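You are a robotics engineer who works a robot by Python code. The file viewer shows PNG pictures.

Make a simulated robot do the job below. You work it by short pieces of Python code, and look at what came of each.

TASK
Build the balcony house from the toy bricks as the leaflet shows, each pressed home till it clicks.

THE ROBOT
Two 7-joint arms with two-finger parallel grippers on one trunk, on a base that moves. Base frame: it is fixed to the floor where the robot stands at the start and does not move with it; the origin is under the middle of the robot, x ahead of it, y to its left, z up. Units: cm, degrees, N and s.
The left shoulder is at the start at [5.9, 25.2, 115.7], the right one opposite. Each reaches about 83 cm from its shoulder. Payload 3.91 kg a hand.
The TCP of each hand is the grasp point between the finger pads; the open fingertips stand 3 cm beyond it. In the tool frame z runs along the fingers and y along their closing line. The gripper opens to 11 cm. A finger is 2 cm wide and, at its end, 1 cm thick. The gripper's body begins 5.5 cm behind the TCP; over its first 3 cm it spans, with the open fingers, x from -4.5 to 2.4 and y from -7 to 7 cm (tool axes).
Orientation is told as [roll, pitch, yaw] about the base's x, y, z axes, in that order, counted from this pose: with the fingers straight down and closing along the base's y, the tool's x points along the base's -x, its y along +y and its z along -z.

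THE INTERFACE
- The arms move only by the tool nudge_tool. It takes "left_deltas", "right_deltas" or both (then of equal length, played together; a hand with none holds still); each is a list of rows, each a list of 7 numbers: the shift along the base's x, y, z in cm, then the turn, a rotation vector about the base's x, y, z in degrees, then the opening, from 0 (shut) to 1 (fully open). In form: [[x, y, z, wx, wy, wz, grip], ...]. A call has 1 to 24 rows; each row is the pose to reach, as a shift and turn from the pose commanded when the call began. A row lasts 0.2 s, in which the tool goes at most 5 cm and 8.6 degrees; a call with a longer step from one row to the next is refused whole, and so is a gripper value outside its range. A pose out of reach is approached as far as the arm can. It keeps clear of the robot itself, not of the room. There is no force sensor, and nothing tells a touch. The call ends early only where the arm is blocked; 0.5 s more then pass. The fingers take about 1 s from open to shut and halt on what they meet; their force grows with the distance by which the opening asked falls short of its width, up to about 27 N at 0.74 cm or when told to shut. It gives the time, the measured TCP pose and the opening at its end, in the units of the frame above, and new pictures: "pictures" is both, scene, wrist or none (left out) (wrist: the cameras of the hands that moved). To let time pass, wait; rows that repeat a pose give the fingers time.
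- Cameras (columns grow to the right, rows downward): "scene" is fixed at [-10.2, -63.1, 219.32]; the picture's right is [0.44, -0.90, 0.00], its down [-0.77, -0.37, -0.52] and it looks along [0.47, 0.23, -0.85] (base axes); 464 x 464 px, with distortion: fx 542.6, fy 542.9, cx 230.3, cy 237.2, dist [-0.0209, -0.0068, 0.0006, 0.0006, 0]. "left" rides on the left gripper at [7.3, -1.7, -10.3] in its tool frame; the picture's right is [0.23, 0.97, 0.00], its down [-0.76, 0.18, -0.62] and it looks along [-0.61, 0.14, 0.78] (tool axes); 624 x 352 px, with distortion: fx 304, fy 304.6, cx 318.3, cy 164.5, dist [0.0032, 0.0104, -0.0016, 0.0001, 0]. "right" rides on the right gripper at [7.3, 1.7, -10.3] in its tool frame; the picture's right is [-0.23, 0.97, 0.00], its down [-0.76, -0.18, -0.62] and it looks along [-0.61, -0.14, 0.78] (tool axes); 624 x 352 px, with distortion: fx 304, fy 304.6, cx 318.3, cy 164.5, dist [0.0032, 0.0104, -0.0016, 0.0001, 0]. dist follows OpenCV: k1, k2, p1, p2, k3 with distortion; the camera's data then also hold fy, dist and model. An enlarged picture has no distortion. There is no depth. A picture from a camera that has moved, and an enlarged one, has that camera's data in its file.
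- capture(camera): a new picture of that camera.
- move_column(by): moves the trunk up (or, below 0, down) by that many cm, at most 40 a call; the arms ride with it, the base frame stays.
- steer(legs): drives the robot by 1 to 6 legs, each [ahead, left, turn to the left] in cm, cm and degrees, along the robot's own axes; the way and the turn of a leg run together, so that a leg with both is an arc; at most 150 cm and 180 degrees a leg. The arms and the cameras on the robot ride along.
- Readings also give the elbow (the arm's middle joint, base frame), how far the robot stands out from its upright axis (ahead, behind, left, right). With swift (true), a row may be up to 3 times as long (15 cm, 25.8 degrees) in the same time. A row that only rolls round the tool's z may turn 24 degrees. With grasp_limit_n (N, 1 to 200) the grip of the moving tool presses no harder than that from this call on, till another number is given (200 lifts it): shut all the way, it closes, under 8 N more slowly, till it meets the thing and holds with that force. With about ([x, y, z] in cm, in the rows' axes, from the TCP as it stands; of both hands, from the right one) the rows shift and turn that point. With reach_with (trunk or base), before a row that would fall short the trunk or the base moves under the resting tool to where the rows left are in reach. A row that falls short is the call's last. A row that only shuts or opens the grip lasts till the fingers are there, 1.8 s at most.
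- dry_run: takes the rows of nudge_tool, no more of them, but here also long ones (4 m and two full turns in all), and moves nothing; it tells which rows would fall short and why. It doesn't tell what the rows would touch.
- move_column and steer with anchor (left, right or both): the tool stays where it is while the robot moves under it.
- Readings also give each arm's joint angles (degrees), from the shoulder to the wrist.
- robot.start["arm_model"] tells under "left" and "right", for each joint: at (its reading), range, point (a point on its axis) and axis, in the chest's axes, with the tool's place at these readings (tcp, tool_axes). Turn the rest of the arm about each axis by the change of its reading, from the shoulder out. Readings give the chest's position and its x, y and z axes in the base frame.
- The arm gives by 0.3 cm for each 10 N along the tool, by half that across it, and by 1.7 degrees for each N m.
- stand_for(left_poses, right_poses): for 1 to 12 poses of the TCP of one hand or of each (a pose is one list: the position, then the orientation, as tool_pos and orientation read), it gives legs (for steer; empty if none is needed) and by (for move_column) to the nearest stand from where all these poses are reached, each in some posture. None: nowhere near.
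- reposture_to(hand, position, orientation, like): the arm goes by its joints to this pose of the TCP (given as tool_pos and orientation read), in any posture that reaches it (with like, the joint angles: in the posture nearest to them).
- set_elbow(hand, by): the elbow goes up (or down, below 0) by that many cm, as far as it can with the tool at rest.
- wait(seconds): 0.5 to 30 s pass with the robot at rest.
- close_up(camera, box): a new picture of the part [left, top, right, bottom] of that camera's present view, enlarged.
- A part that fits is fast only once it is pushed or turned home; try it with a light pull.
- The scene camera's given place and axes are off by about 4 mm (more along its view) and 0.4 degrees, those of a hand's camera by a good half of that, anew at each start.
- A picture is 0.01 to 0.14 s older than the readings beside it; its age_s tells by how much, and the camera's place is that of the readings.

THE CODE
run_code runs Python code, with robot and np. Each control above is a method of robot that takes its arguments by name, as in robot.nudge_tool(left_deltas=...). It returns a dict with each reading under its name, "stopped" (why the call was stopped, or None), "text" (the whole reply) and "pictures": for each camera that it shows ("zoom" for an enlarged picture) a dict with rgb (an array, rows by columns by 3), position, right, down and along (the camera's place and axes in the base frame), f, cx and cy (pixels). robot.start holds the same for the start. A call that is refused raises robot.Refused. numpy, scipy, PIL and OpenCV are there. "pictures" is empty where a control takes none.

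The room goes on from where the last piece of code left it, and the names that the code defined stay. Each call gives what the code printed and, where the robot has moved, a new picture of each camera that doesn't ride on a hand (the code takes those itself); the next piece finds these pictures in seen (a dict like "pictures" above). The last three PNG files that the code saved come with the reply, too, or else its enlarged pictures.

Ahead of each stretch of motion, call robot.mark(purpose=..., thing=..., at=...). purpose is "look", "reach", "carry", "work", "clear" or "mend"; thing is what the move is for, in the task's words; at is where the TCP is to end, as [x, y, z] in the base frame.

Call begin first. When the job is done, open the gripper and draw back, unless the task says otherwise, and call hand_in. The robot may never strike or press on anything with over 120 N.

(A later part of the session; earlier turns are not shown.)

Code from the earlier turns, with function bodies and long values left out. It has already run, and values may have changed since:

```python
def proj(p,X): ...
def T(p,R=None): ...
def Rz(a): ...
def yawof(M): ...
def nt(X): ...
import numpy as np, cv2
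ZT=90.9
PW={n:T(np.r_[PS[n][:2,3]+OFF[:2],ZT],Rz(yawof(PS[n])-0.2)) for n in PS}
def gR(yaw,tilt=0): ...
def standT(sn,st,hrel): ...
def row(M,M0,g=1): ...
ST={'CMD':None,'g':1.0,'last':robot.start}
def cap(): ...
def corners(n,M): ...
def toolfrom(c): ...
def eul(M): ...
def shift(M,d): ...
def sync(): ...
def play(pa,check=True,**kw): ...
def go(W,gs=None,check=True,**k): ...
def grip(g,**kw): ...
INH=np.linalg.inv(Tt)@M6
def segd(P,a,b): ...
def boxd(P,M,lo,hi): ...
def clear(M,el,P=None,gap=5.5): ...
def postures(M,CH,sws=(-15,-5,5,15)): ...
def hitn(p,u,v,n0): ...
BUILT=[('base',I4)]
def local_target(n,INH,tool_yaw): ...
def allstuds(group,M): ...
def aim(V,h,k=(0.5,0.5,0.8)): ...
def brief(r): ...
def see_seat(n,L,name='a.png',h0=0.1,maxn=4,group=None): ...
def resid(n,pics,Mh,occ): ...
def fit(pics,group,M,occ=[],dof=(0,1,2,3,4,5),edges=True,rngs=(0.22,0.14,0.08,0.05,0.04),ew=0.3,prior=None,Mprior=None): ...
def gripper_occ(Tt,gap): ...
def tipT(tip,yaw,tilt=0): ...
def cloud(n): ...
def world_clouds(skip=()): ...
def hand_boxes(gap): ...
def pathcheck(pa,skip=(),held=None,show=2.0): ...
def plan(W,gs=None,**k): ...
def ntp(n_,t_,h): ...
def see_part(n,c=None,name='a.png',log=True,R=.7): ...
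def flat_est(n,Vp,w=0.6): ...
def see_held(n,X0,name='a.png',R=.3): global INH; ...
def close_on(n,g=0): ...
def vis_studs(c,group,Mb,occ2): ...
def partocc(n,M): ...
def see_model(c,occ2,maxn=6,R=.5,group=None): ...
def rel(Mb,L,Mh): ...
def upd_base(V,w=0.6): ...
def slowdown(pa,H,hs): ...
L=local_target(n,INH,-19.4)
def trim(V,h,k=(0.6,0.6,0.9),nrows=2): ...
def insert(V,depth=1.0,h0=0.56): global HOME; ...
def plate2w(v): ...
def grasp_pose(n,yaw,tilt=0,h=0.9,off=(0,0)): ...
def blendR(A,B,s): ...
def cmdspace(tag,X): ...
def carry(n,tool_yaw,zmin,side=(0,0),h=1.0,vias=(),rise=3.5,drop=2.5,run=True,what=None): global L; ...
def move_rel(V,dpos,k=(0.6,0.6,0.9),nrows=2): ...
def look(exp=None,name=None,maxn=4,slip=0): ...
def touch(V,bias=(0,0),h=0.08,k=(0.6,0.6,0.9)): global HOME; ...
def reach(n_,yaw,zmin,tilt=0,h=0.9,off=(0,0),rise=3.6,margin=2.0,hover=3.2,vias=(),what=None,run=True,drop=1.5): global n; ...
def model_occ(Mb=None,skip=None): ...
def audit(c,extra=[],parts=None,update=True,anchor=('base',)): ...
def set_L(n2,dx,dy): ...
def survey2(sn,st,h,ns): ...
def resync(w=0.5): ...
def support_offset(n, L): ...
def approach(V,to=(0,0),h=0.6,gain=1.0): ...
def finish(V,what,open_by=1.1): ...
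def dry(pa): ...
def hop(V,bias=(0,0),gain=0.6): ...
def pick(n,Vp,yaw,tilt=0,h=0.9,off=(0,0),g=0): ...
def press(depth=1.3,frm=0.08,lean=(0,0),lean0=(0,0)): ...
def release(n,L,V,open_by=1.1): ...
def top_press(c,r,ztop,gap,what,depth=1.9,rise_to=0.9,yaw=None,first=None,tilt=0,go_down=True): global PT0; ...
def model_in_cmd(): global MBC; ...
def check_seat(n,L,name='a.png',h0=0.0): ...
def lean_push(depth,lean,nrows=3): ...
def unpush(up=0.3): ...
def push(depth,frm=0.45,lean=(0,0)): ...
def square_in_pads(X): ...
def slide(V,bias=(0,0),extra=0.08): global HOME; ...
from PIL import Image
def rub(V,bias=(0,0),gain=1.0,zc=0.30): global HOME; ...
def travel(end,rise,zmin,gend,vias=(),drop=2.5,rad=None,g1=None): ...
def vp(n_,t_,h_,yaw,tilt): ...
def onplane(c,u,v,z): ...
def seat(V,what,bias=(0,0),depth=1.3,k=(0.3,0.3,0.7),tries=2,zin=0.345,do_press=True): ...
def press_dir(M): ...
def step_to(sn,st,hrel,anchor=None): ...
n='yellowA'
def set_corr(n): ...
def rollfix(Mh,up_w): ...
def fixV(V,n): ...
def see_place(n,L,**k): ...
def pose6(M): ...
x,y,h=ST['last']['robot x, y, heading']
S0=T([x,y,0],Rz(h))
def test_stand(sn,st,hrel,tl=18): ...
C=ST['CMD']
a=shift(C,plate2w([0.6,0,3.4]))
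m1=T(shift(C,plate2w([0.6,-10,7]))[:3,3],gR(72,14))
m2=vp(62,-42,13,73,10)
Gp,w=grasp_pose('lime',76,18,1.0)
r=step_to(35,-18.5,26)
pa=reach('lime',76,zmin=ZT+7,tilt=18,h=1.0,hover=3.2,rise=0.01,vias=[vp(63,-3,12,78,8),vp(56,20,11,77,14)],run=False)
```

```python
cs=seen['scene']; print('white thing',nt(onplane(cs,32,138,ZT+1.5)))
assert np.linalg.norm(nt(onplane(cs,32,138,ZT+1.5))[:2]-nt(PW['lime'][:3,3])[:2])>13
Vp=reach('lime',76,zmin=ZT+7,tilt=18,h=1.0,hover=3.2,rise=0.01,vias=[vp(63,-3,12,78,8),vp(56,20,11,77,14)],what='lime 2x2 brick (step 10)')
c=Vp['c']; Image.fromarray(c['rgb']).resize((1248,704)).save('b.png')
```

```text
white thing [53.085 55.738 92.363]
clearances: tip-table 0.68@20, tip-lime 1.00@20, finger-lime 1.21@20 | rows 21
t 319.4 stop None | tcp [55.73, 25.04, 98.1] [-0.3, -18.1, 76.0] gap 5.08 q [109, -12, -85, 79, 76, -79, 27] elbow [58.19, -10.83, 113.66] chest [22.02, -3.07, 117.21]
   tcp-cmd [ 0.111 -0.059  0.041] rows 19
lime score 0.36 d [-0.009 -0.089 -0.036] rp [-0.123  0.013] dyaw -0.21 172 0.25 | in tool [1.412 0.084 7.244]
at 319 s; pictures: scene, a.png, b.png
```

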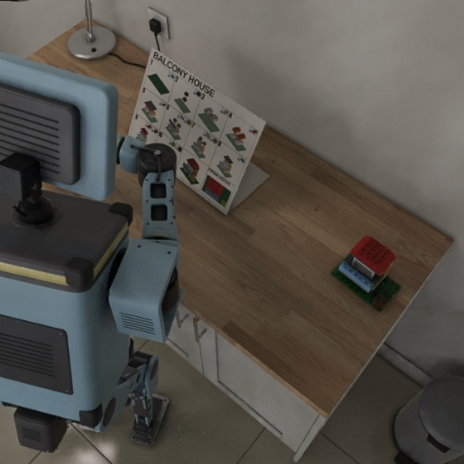

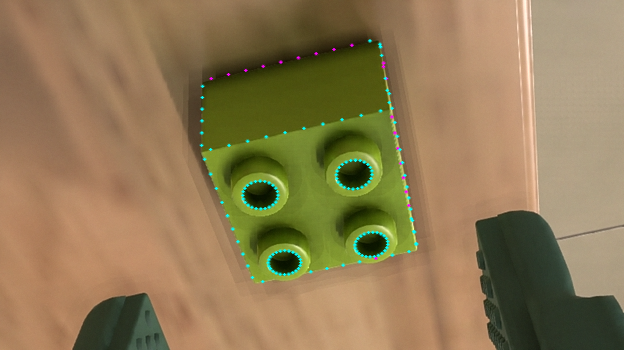

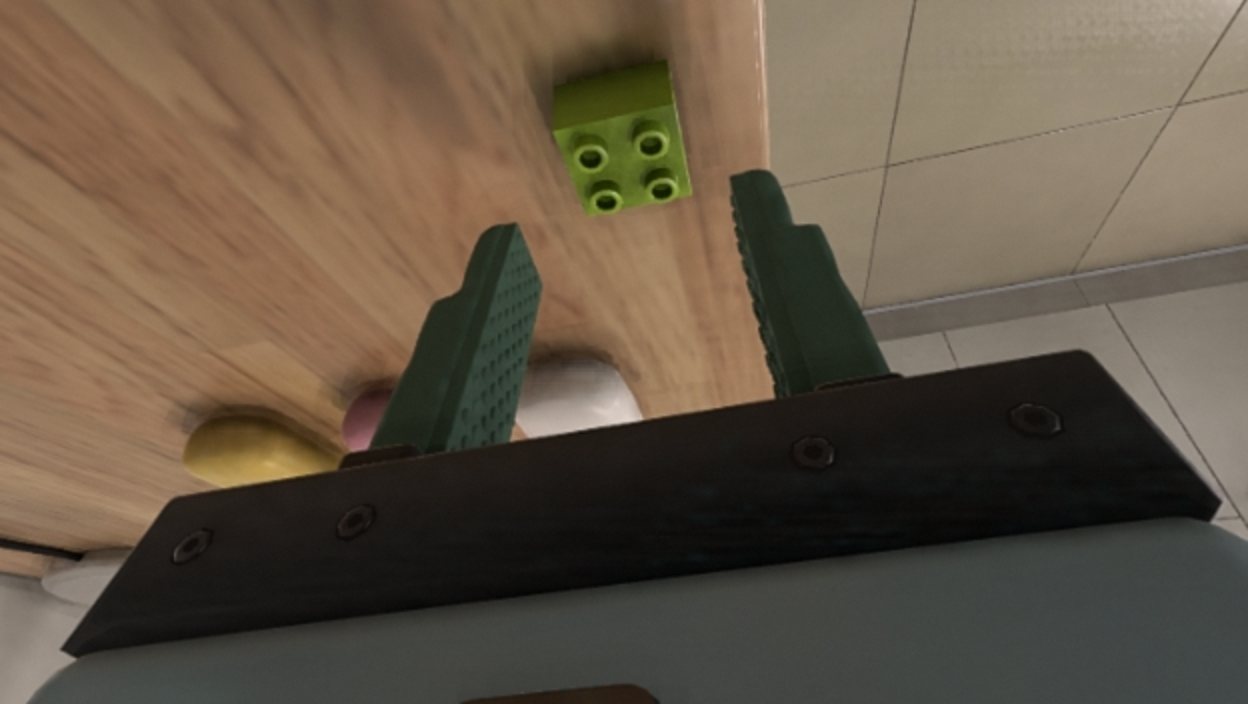

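```python
pick('lime',Vp,76,tilt=18,h=1.0)
L_=local_target('lime',INH,71.7); Th=PW['base']@L_@np.linalg.inv(INH)
VIA=[vp(56,20,10,76,14),vp(62,-3,11,75,8),vp(62,-35,11,73,10),shift(Th,plate2w([0.8,-10,3.2]))]
pa=carry('lime',71.7,zmin=ZT+6,vias=VIA,h=1.1,run=False,drop=2.0,rise=3.0); dry(pa); pathcheck(pa,skip=('lime',),held='lime',show=3)
print(np.array([[*nt(p[0][:3,3])] for p in pa]).round(1))
```

```text
clearances: tip-table 0.58@3, tip-lime 1.00@2 | rows 4
t 320.6 stop None | tcp [55.63, 25.22, 94.79] [-0.3, -18.0, 75.6] gap 5.08 q [106, -12, -88, 79, 74, -76, 28] elbow [58.23, -10.96, 112.38] chest [21.99, -3.05, 117.24]
   tcp-cmd [0.018 0.172 0.022] rows 4
lime score 0.38 d [0.071 0.037 0.004] rp [0.055 0.11 ] dyaw -0.06 344 0.24 | in tool [ 0.383 -0.172  4.051]
   expected in tool [ 0.309 -0.     4.101]
t 321.2 stop None | tcp [55.63, 25.21, 94.78] [-0.3, -18.0, 75.6] gap 3.04 q [106, -12, -88, 79, 73, -76, 28] elbow [58.23, -10.96, 112.38] chest [21.99, -3.05, 117.24]
   tcp-cmd [0.018 0.162 0.012] rows 1
held lime score 0.36 in tool [ 0.337 -0.007  4.076] rp world [0.199 0.212] vs before [-0.046 -0.007  0.025] [-0.196 -0.146 -0.274] 137 0.22
clearances: held-table 0.66@0, held-round 0.67@27, tip-table 1.34@0, tip-round 1.36@27 | rows 28
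   dry: every row is in reach
clearances: held-table 0.66@0, held-round 0.67@27, tip-table 1.34@0, tip-round 1.36@27, held-orangeA 1.59@27, held-greyA 1.63@27, held-blue 1.63@27, held-whiteB 1.92@27, tip-greyA 2.19@27, tip-blue 2.19@27, tip-orangeA 2.22@27, held-base 2.59@27, finger-blue 2.62@27, held-dark 2.71@26, finger-dark 2.76@26, finger-slopeB 2.93@25, tip-dark 2.93@26 | rows 28
[[ 47.9  37.8  96.3]
 [ 48.7  36.1  98.1]
 [ 50.4  32.2  98.7]
 [ 52.2  28.4  99.4]
 [ 53.9  24.4 100. ]
 [ 55.4  20.5 100.5]
 [ 56.8  16.4 100.9]
 [ 58.   12.3 101.2]
 [ 59.1   8.2 101.4]
 [ 60.1   4.  101.6]
 [ 60.9  -0.2 101.7]
 [ 61.5  -4.4 101.8]
 [ 61.9  -8.7 101.8]
 [ 62.  -13.  101.9]
 [ 62.  -17.3 101.9]
 [ 62.  -21.6 101.9]
 [ 62.  -25.9 101.9]
 [ 62.1 -30.2 101.8]
 [ 62.2 -34.5 101.7]
 [ 62.5 -38.7 101.6]
 [ 62.8 -43.  101.4]
 [ 63.2 -47.3 101.2]
 [ 63.9 -51.5 101. ]
 [ 65.4 -55.5 100.8]
 [ 68.8 -57.9 100.6]
 [ 72.4 -57.9 100.6]
 [ 74.3 -57.9  99.6]
 [ 74.4 -57.9  98.5]]
at 321 s; pictures: scene, a.png
```

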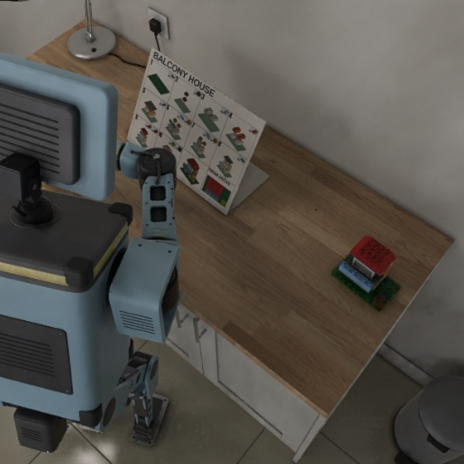

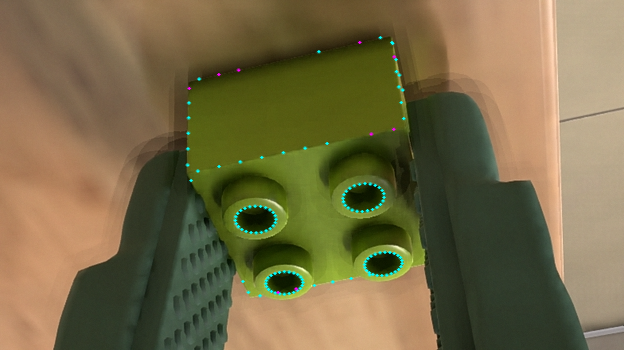

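```python
V=carry('lime',71.7,zmin=ZT+6,vias=VIA,h=1.1,drop=2.0,rise=3.0,what='lime 2x2 brick (step 10)')
b=support_offset(n,L); print('b',b)
```

```text
clearances: held-table 0.66@0, held-round 0.67@27, tip-table 1.34@0, tip-round 1.36@27 | rows 28
t 327.0 stop None | tcp [49.9, -69.51, 100.84] [-0.4, -17.7, 71.6] gap 3.04 q [112, 120, -85, 85, 108, -95, -94] elbow [20.96, -59.7, 117.0] chest [21.96, -3.04, 117.3]
   tcp-cmd [-0.095  0.153  0.082] rows 24
t 328.3 stop None | tcp [57.97, -74.0, 98.6] [-0.5, -17.7, 71.6] gap 3.04 q [110, 103, -87, 59, 109, -93, -103] elbow [31.64, -61.08, 117.0] chest [21.94, -3.03, 117.3]
   tcp-cmd [-0.17   0.15   0.058] rows 4
model: d [ 0.219 -0.105 -0.02 ] [   0.188   -0.222 -108.489] score 0.37 studs 15 784 0.2 sd [0.001 0.001 0.013 0.011]
held: in tool [ 0.333 -0.003  4.08 ] moved [-0.004  0.004  0.004] [-0.079 -0.026  0.042] 142 0.19
HELD vs HOME: pos [-0.045 -0.446  1.136] rot [-0.14  -0.066  0.204]
   cmd-space lime model [ 63.952 -68.411  90.873] -108.57
b [-0.019 -0.002]
at 328 s; pictures: scene, a.png
```

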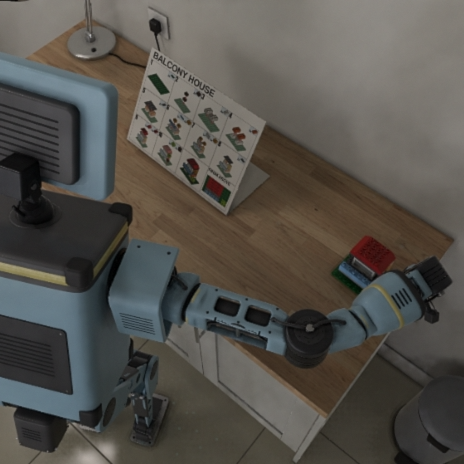

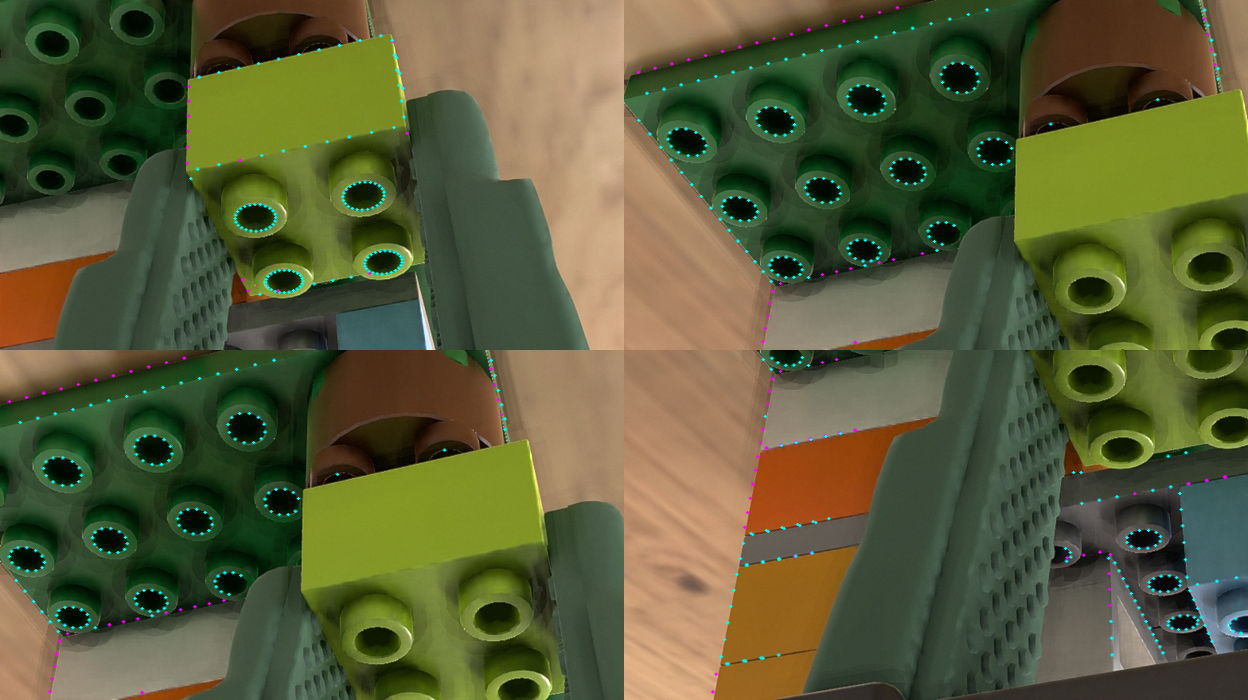

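```python
V=approach(V,b+[0,-0.1],h=.7,gain=1.0)
```

```text
t 329.6 stop None | tcp [58.08, -74.18, 98.21] [-0.5, -17.7, 71.6] gap 3.04 q [109, 102, -88, 58, 109, -92, -104] elbow [32.09, -60.54, 116.8] chest [21.96, -3.05, 117.3]
   tcp-cmd [-0.373  0.11   0.103] rows 2
model: d [ 0.025 -0.01  -0.036] [  -0.002   -0.189 -108.427] score 0.39 studs 14 737 0.2 sd [0.001 0.001 0.014 0.011]
held: in tool [ 0.332 -0.004  4.083] moved [-0.001 -0.001  0.003] [0.007 0.016 0.011] 142 0.19
HELD vs HOME: pos [ 0.034 -0.113  0.792] rot [-0.1   -0.167  0.097]
   cmd-space lime model [ 63.993 -68.369  90.796] -108.64
   >>> move error [ 0.052 -0.011  0.092]
at 330 s; pictures: scene, a.png
```

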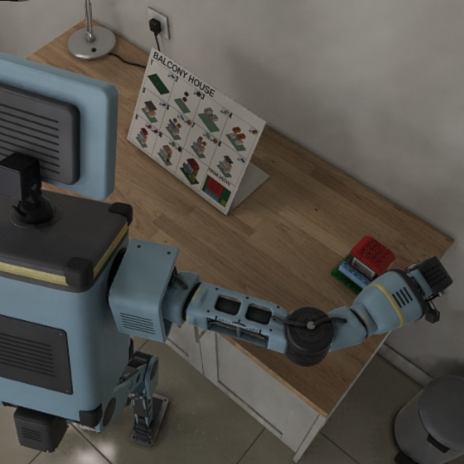

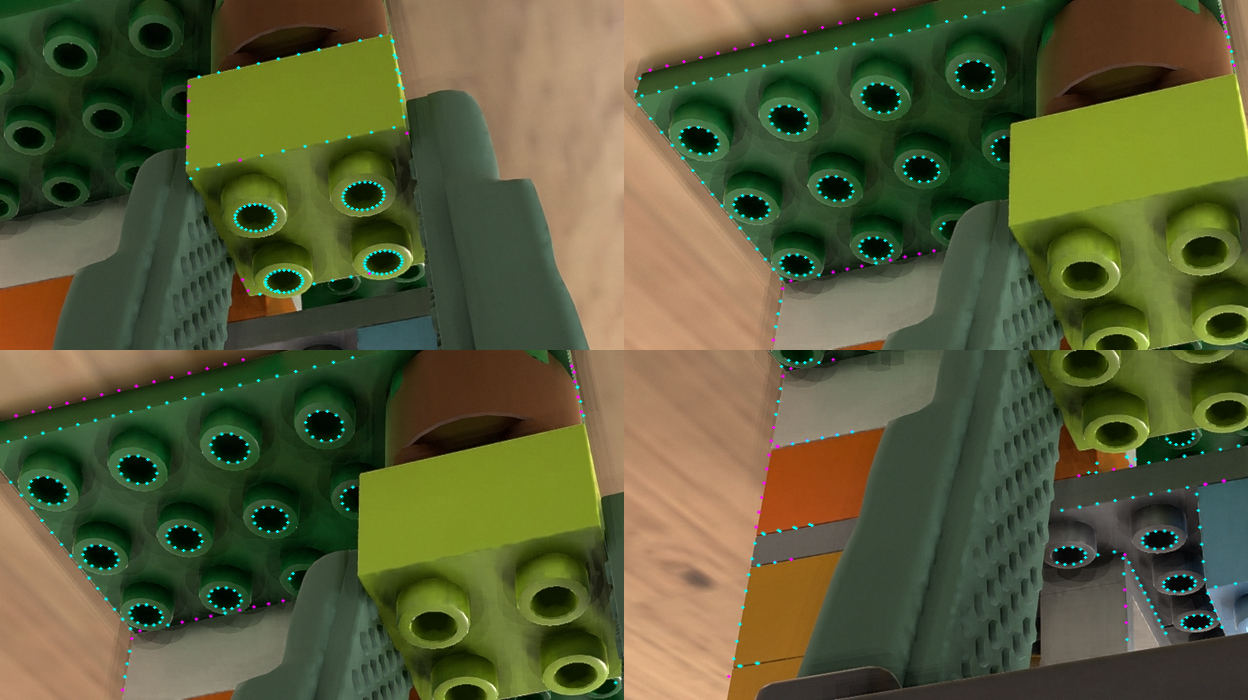

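```python
b2=b+[0.015,-0.02]
V=seat(V,'lime 2x2 brick (step 10)',bias=b2,do_press=False,tries=1)
```

```text
t 330.5 stop None | tcp [58.46, -74.11, 97.54] [-0.4, -18.0, 71.3] gap 3.04 q [109, 102, -89, 57, 110, -91, -104] elbow [32.2, -60.74, 116.62] chest [22.04, -2.99, 117.29]
   tcp-cmd [-0.086  0.179  0.145] rows 3
model: d [-0.034  0.06  -0.017] [   0.063   -0.012 -108.184] score 0.39 studs 14 745 0.22 sd [0.001 0.001 0.013 0.012]
held: in tool [ 0.335 -0.006  4.084] moved [ 0.003 -0.002  0.001] [0.038 0.058 0.005] 142 0.17
HELD vs HOME: pos [-0.074  0.008  0.266] rot [ 0.058  0.139 -0.379]
   cmd-space lime model [ 63.898 -68.412  90.568] -108.25
   >>> move error [-0.07   0.029  0.186]
at 330 s; pictures: scene, a.png
```

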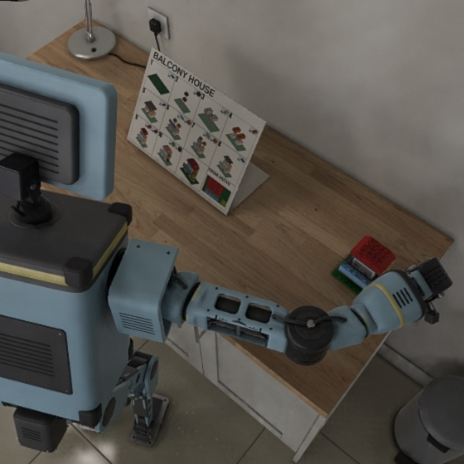

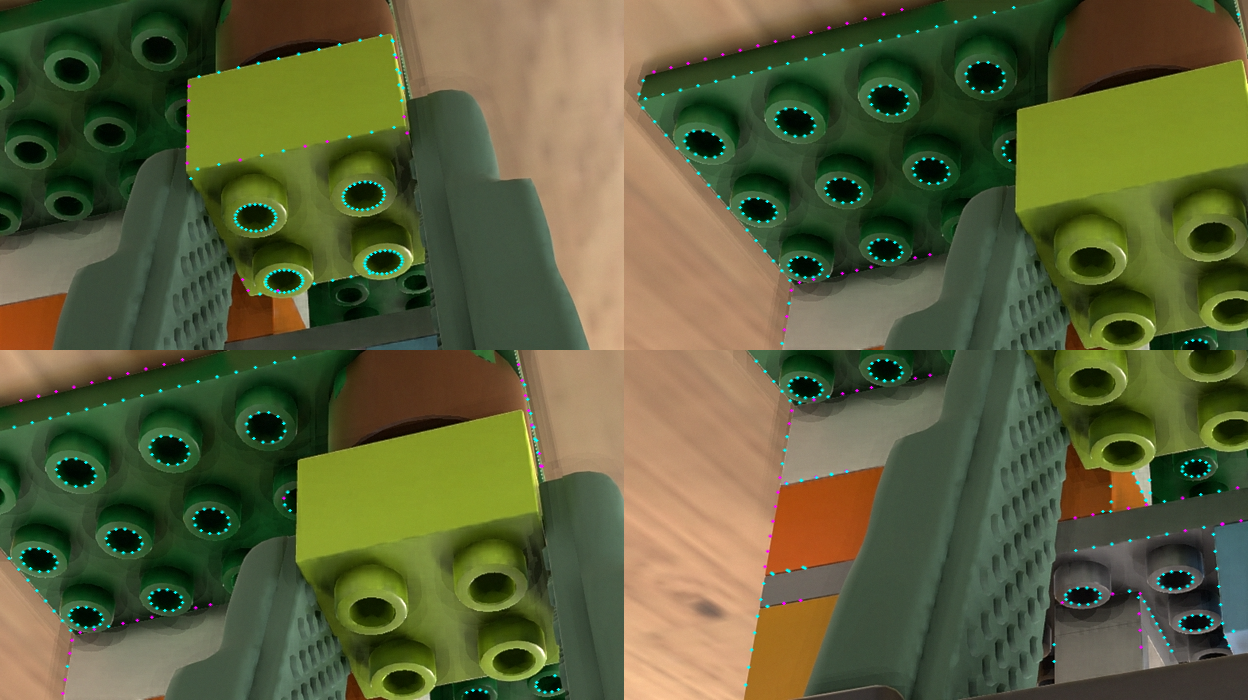

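```python
press(1.1,frm=.08); V=look(slip=.3)
```

```text
t 331.4 stop None | tcp [58.34, -74.08, 97.45] [-1.0, -18.1, 71.3] gap 3.08 q [109, 102, -90, 57, 111, -90, -104] elbow [32.2, -60.74, 116.62] chest [21.99, -2.85, 117.31]
   tcp-cmd [-0.247  0.098  1.235] rows 4
model: d [ 0.016 -0.035  0.042] [   0.123   -0.007 -108.078] score 0.39 studs 14 720 0.22 sd [0.001 0.001 0.012 0.011]
held: in tool [0.34  0.004 4.059] moved [ 0.005  0.01  -0.024] [-0.513  0.084  0.157] 137 0.18
HELD vs HOME: pos [-0.071  0.006 -0.03 ] rot [-0.156  0.052 -0.451]
   cmd-space lime model [ 63.908 -68.295  89.689] -108.17
at 331 s; pictures: scene, a.png
```

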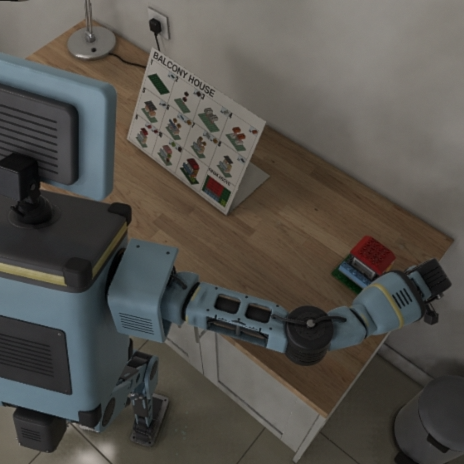

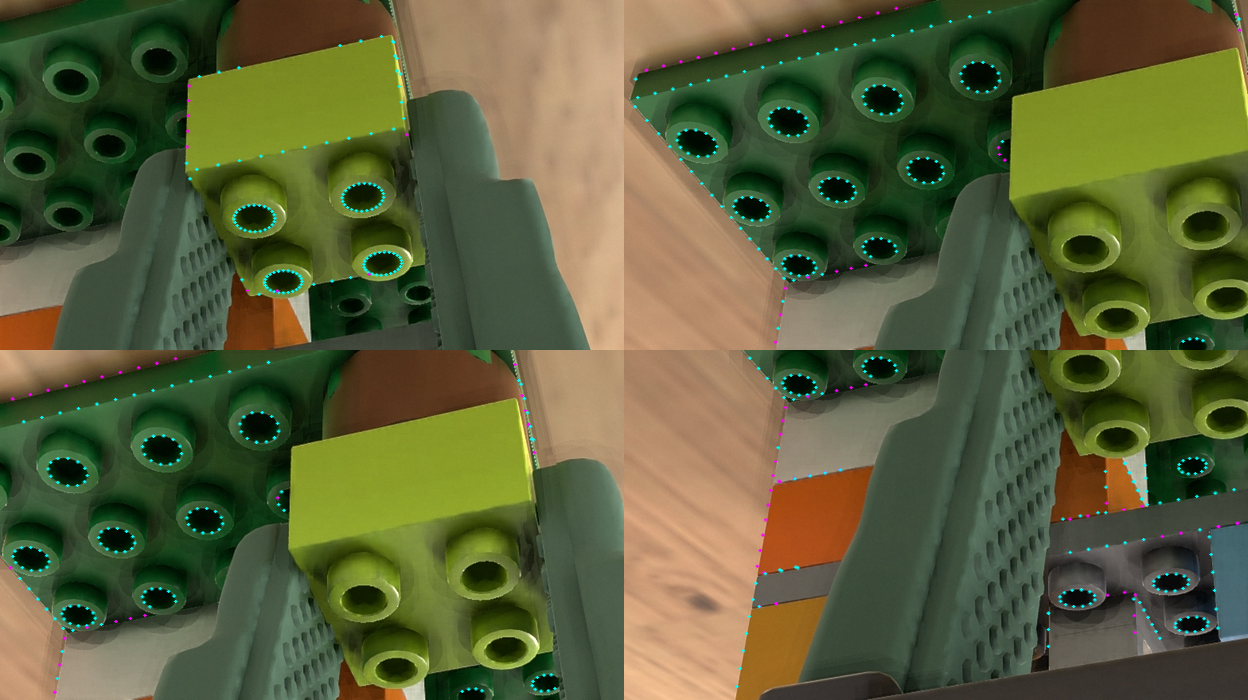

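```python
finish(V,'lime 2x2 brick (step 10)')
C=ST['CMD']; a=shift(C,plate2w([0.6,0,3.4])); m1=T(shift(C,plate2w([0.6,-9,6.5]))[:3,3],gR(45,24)); m2=vp(60,-53,16,-2,42)
pa=plan([a,m1,m2],[ST['g'],.6,1.0],rad=[1.5,4],v=4.4,w=8.2); m=pathcheck(pa,show=3); ok=dry(pa)
print(np.array([[*nt(p[0][:3,3])] for p in pa]).round(1))
```

```text
t 332.5 stop None | tcp [58.4, -74.01, 97.27] [-0.4, -17.7, 71.2] gap 4.26 q [109, 102, -89, 58, 111, -90, -104] elbow [31.74, -60.83, 116.84] chest [21.95, -3.16, 117.28]
   tcp-cmd [-0.148  0.273  0.01 ] rows 4
model: d [ 0.096  0.09  -0.066] [   0.105   -0.005 -108.228] score 0.39 studs 15 755 0.24 sd [0.001 0.001 0.014 0.012]
SEAT lime pos [-0.053 -0.001 -0.012] rot [-0.446  0.002 -0.34 ] 163 0.15 | tips vs stud tops -1.51
clearances: tip-lime 0.31@0, tip-round 1.06@0, finger-lime 1.26@0, tip-orangeA 2.35@0, tip-greyA 2.35@0, tip-blue 2.46@0, tip-base 2.73@0, finger-blue 2.79@0, tip-yellowD 2.86@0, finger-round 2.90@0, finger-yellowD 2.96@0, tip-whiteB 3.00@0 | rows 13
   dry: every row is in reach
[[ 74.8 -58.2  98.7]
 [ 74.  -58.4 100.8]
 [ 71.5 -58.3 101.8]
 [ 68.9 -58.1 102.7]
 [ 66.4 -57.5 103.6]
 [ 65.2 -57.  104.2]
 [ 64.2 -56.4 104.6]
 [ 63.3 -55.7 105.1]
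 [ 62.4 -55.  105.6]
 [ 61.5 -54.2 106.1]
 [ 60.7 -53.6 106.5]
 [ 60.2 -53.2 106.7]
 [ 60.  -53.  106.9]]
at 333 s; pictures: scene, a.png
```

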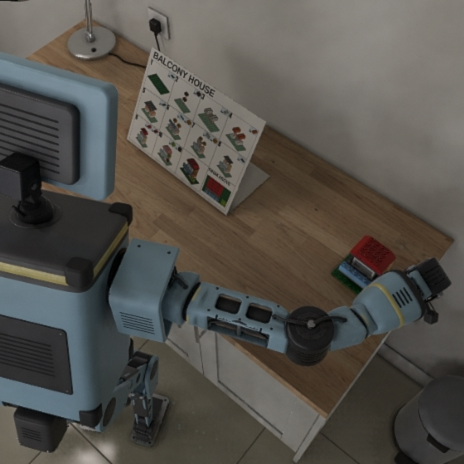

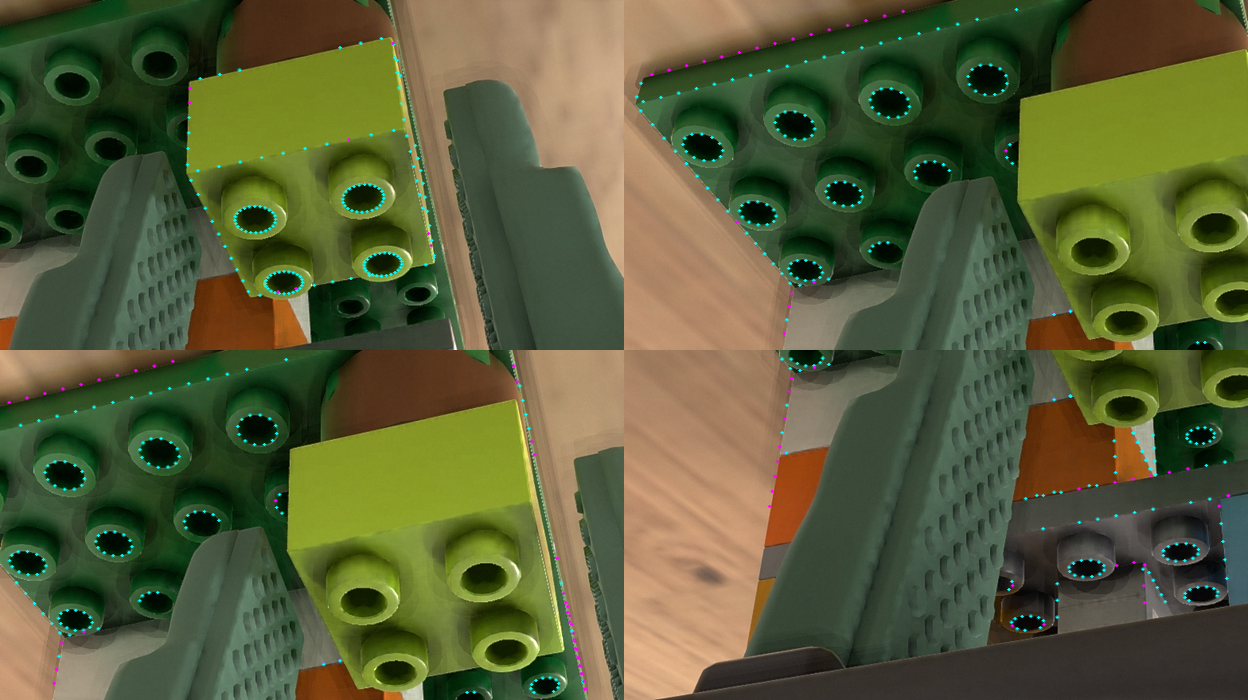

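```python
a=shift(C,plate2w([0.6,0,4.3])); m1=T(shift(C,plate2w([0.6,-9,7]))[:3,3],gR(45,24))
pa=plan([a,m1,m2],[ST['g'],.6,1.0],rad=[1.3,4],v=4.4,w=8.2); m=pathcheck(pa,show=2); assert m>0.2
robot.mark(purpose='clear',thing='balcony house',at=m2[:3,3].tolist()); play(pa)
c=cap(); P=np.vstack([corners(nn,PW['base']@LL) for nn,LL in BUILT]); uv=proj(c,P); lo=uv.min(0); hi=uv.max(0); print(lo,hi)
cx_,cy_=(lo+hi)/2; hh=(hi-lo)[1]/2+10; ww=hh*624/352
box=[max(0,cx_-ww),max(0,cy_-hh),min(624,cx_+ww),min(352,cy_+hh)]
z=robot.close_up(camera='right',box=[float(v) for v in box])['pictures']['zoom']['rgb']
Image.fromarray(z).resize((z.shape[1]*2,z.shape[0]*2),Image.LANCZOS).save('a.png')
z=robot.close_up(camera='scene',box=[325,228,410,313])['pictures']['zoom']['rgb']
Image.fromarray(z).resize((800,800),Image.LANCZOS).save('b.png')
```

```text
clearances: tip-lime 0.31@0, tip-round 1.07@0, finger-lime 1.27@0 | rows 13
t 335.5 stop None | tcp [45.3, -65.94, 106.91] [0.0, -42.1, -2.1] gap 10.79 q [146, 147, -79, 117, 92, -87, -18] elbow [11.09, -52.26, 103.35] chest [22.0, -3.02, 117.34]
   tcp-cmd [-0.096  0.001  0.047] rows 13
[225.761  15.281] [391.643 164.81 ]
at 335 s; pictures: scene, a.png, b.png
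```

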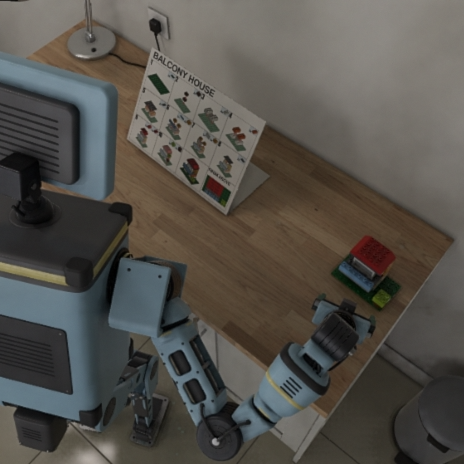

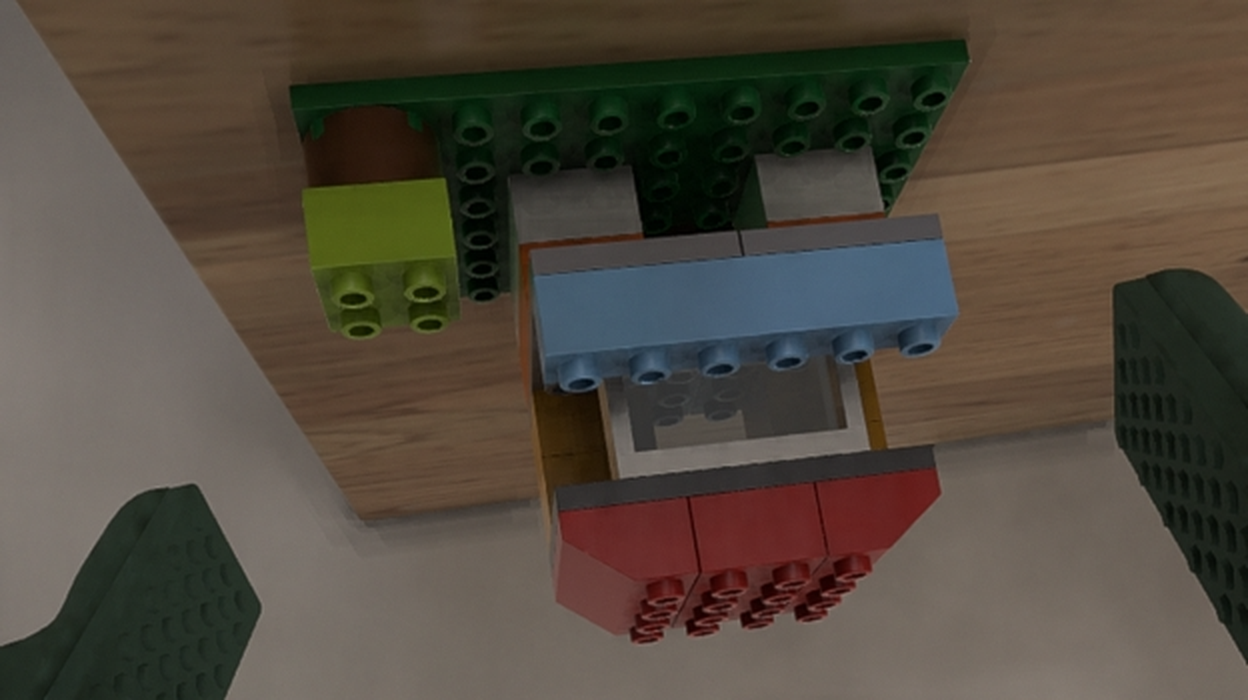

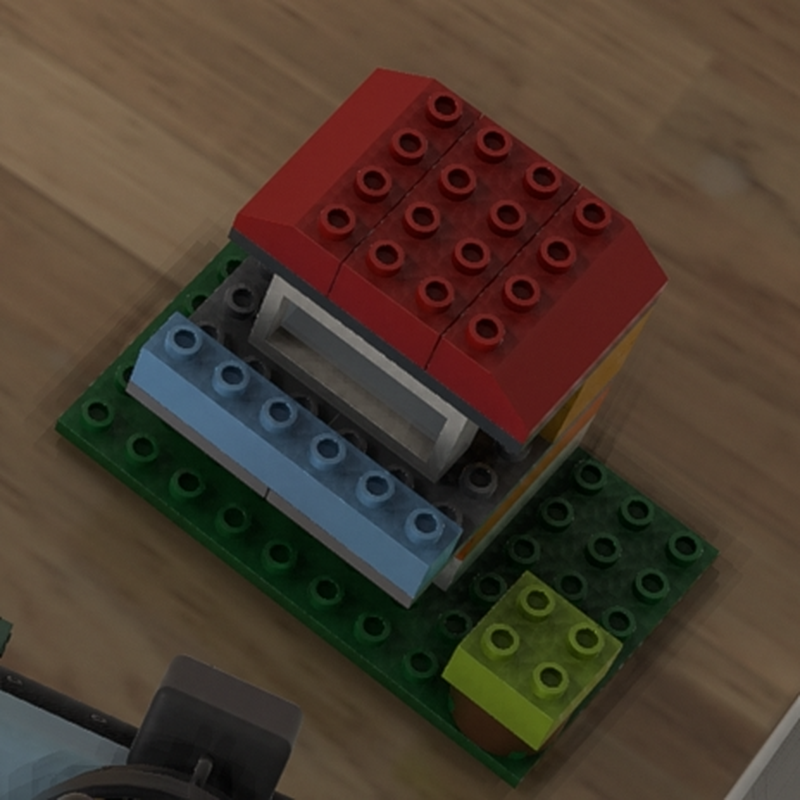

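```python
try: Mb_=audit(cap(),parts=['blue','slopeA','red','slopeB','lime'])
except Exception as e: print(repr(e))
print([k for k,_ in BUILT],len(BUILT)); print(PW['base'][:3,3],yawof(PW['base']))
z=robot.close_up(camera='scene',box=[172,148,242,218])['pictures']['zoom']['rgb']
Image.fromarray(z).resize((800,800),Image.LANCZOS).save('a.png')
z=robot.close_up(camera='right',box=[250,60,390,139])['pictures']['zoom']['rgb']
Image.fromarray((255*(z/255.)**.7).astype(np.uint8)).rotate(180).resize((1248,704),Image.LANCZOS).save('b.png')
r=ST['last']; print(r['right_finger_gap'],r['left_finger_gap'])
```

```text
anchor [  -0.169   -0.046 -108.161] 25 0.16 [0.004 0.001 0.003 0.011 0.014 0.015]
  blue     studs 6 top [ 0.001  0.016 -0.025] rot [-0.725  0.142  0.113] 0.08 sd z 0.003
  slopeA   studs 4 top [-0.024  0.022 -0.01 ] rot [0.109 0.105 0.214] 0.13 sd z 0.012
  red      studs 8 top [-0.018  0.001 -0.007] rot [ 0.136 -0.145  0.012] 0.2 sd z 0.010
  slopeB   studs 4 top [-0.008 -0.049  0.001] rot [0.132 0.018 0.045] 0.1 sd z 0.010
  lime     studs 4 top [-0.006  0.137 -0.072] rot [-0.073  0.076 -0.352] 0.07 sd z 0.006
['base', 'brownB', 'brownA', 'whiteA', 'whiteB', 'orangeA', 'orangeB', 'greyA', 'greyB', 'blue', 'yellowB', 'yellowD', 'yellowC', 'window', 'yellowA', 'dark', 'slopeA', 'red', 'slopeB', 'round', 'lime'] 21
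[ 63.719 -68.226  90.878] -108.19928354049374
10.79 11.02
at 335 s; pictures: a.png, b.png
```

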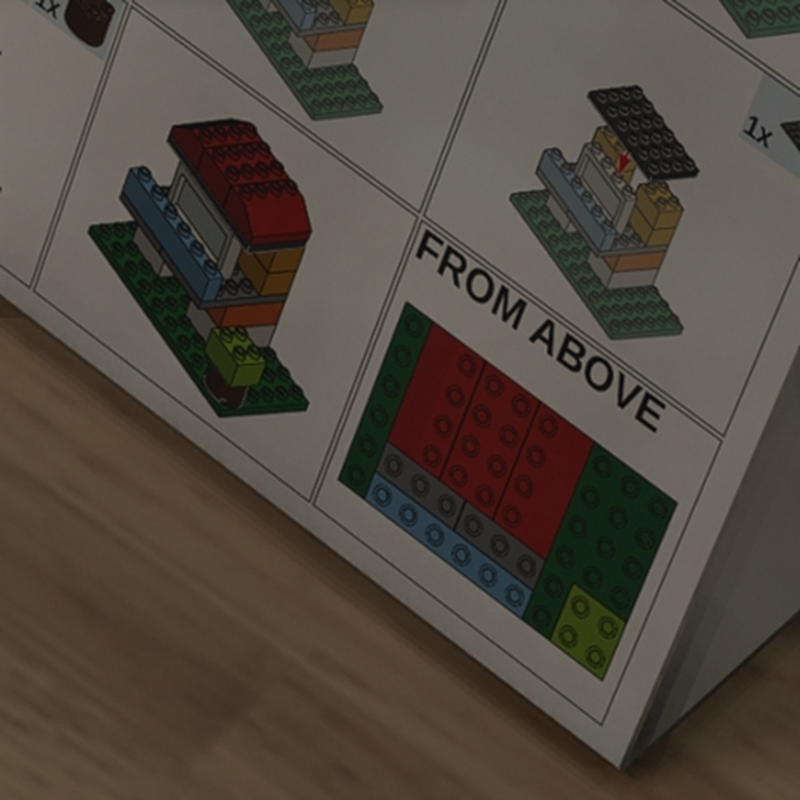

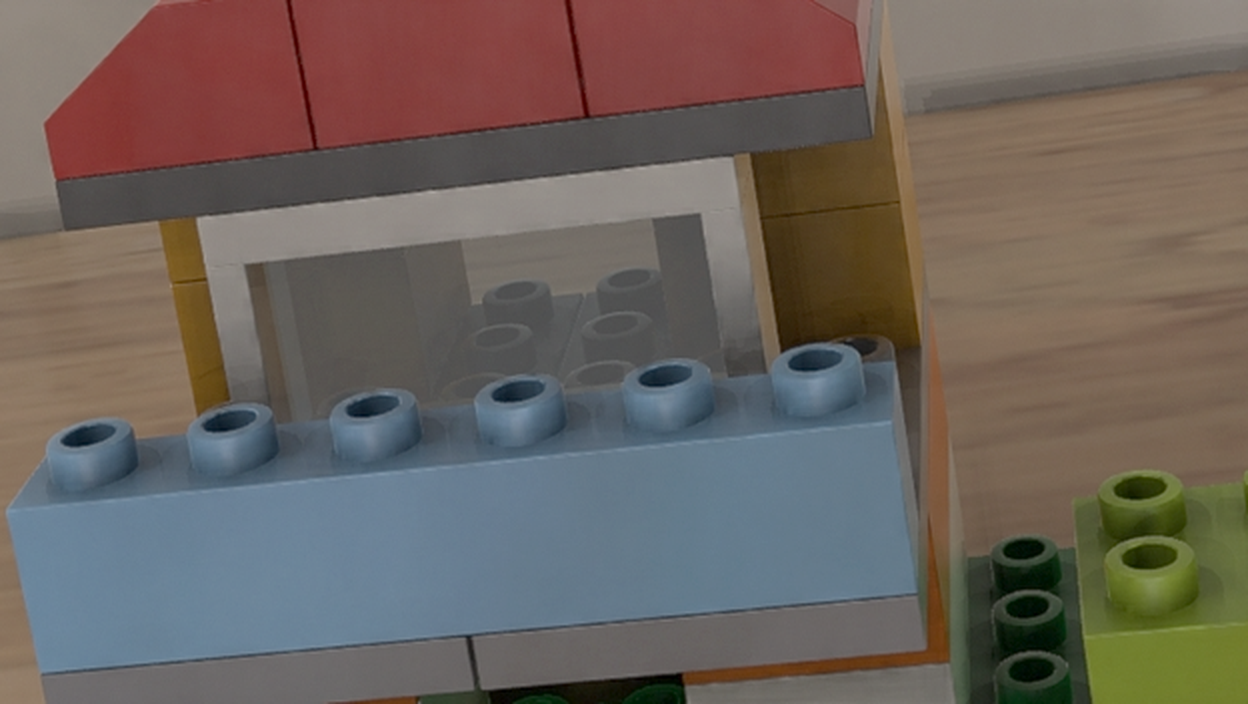

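Request:
hand_in()

```text
Handed in.
```

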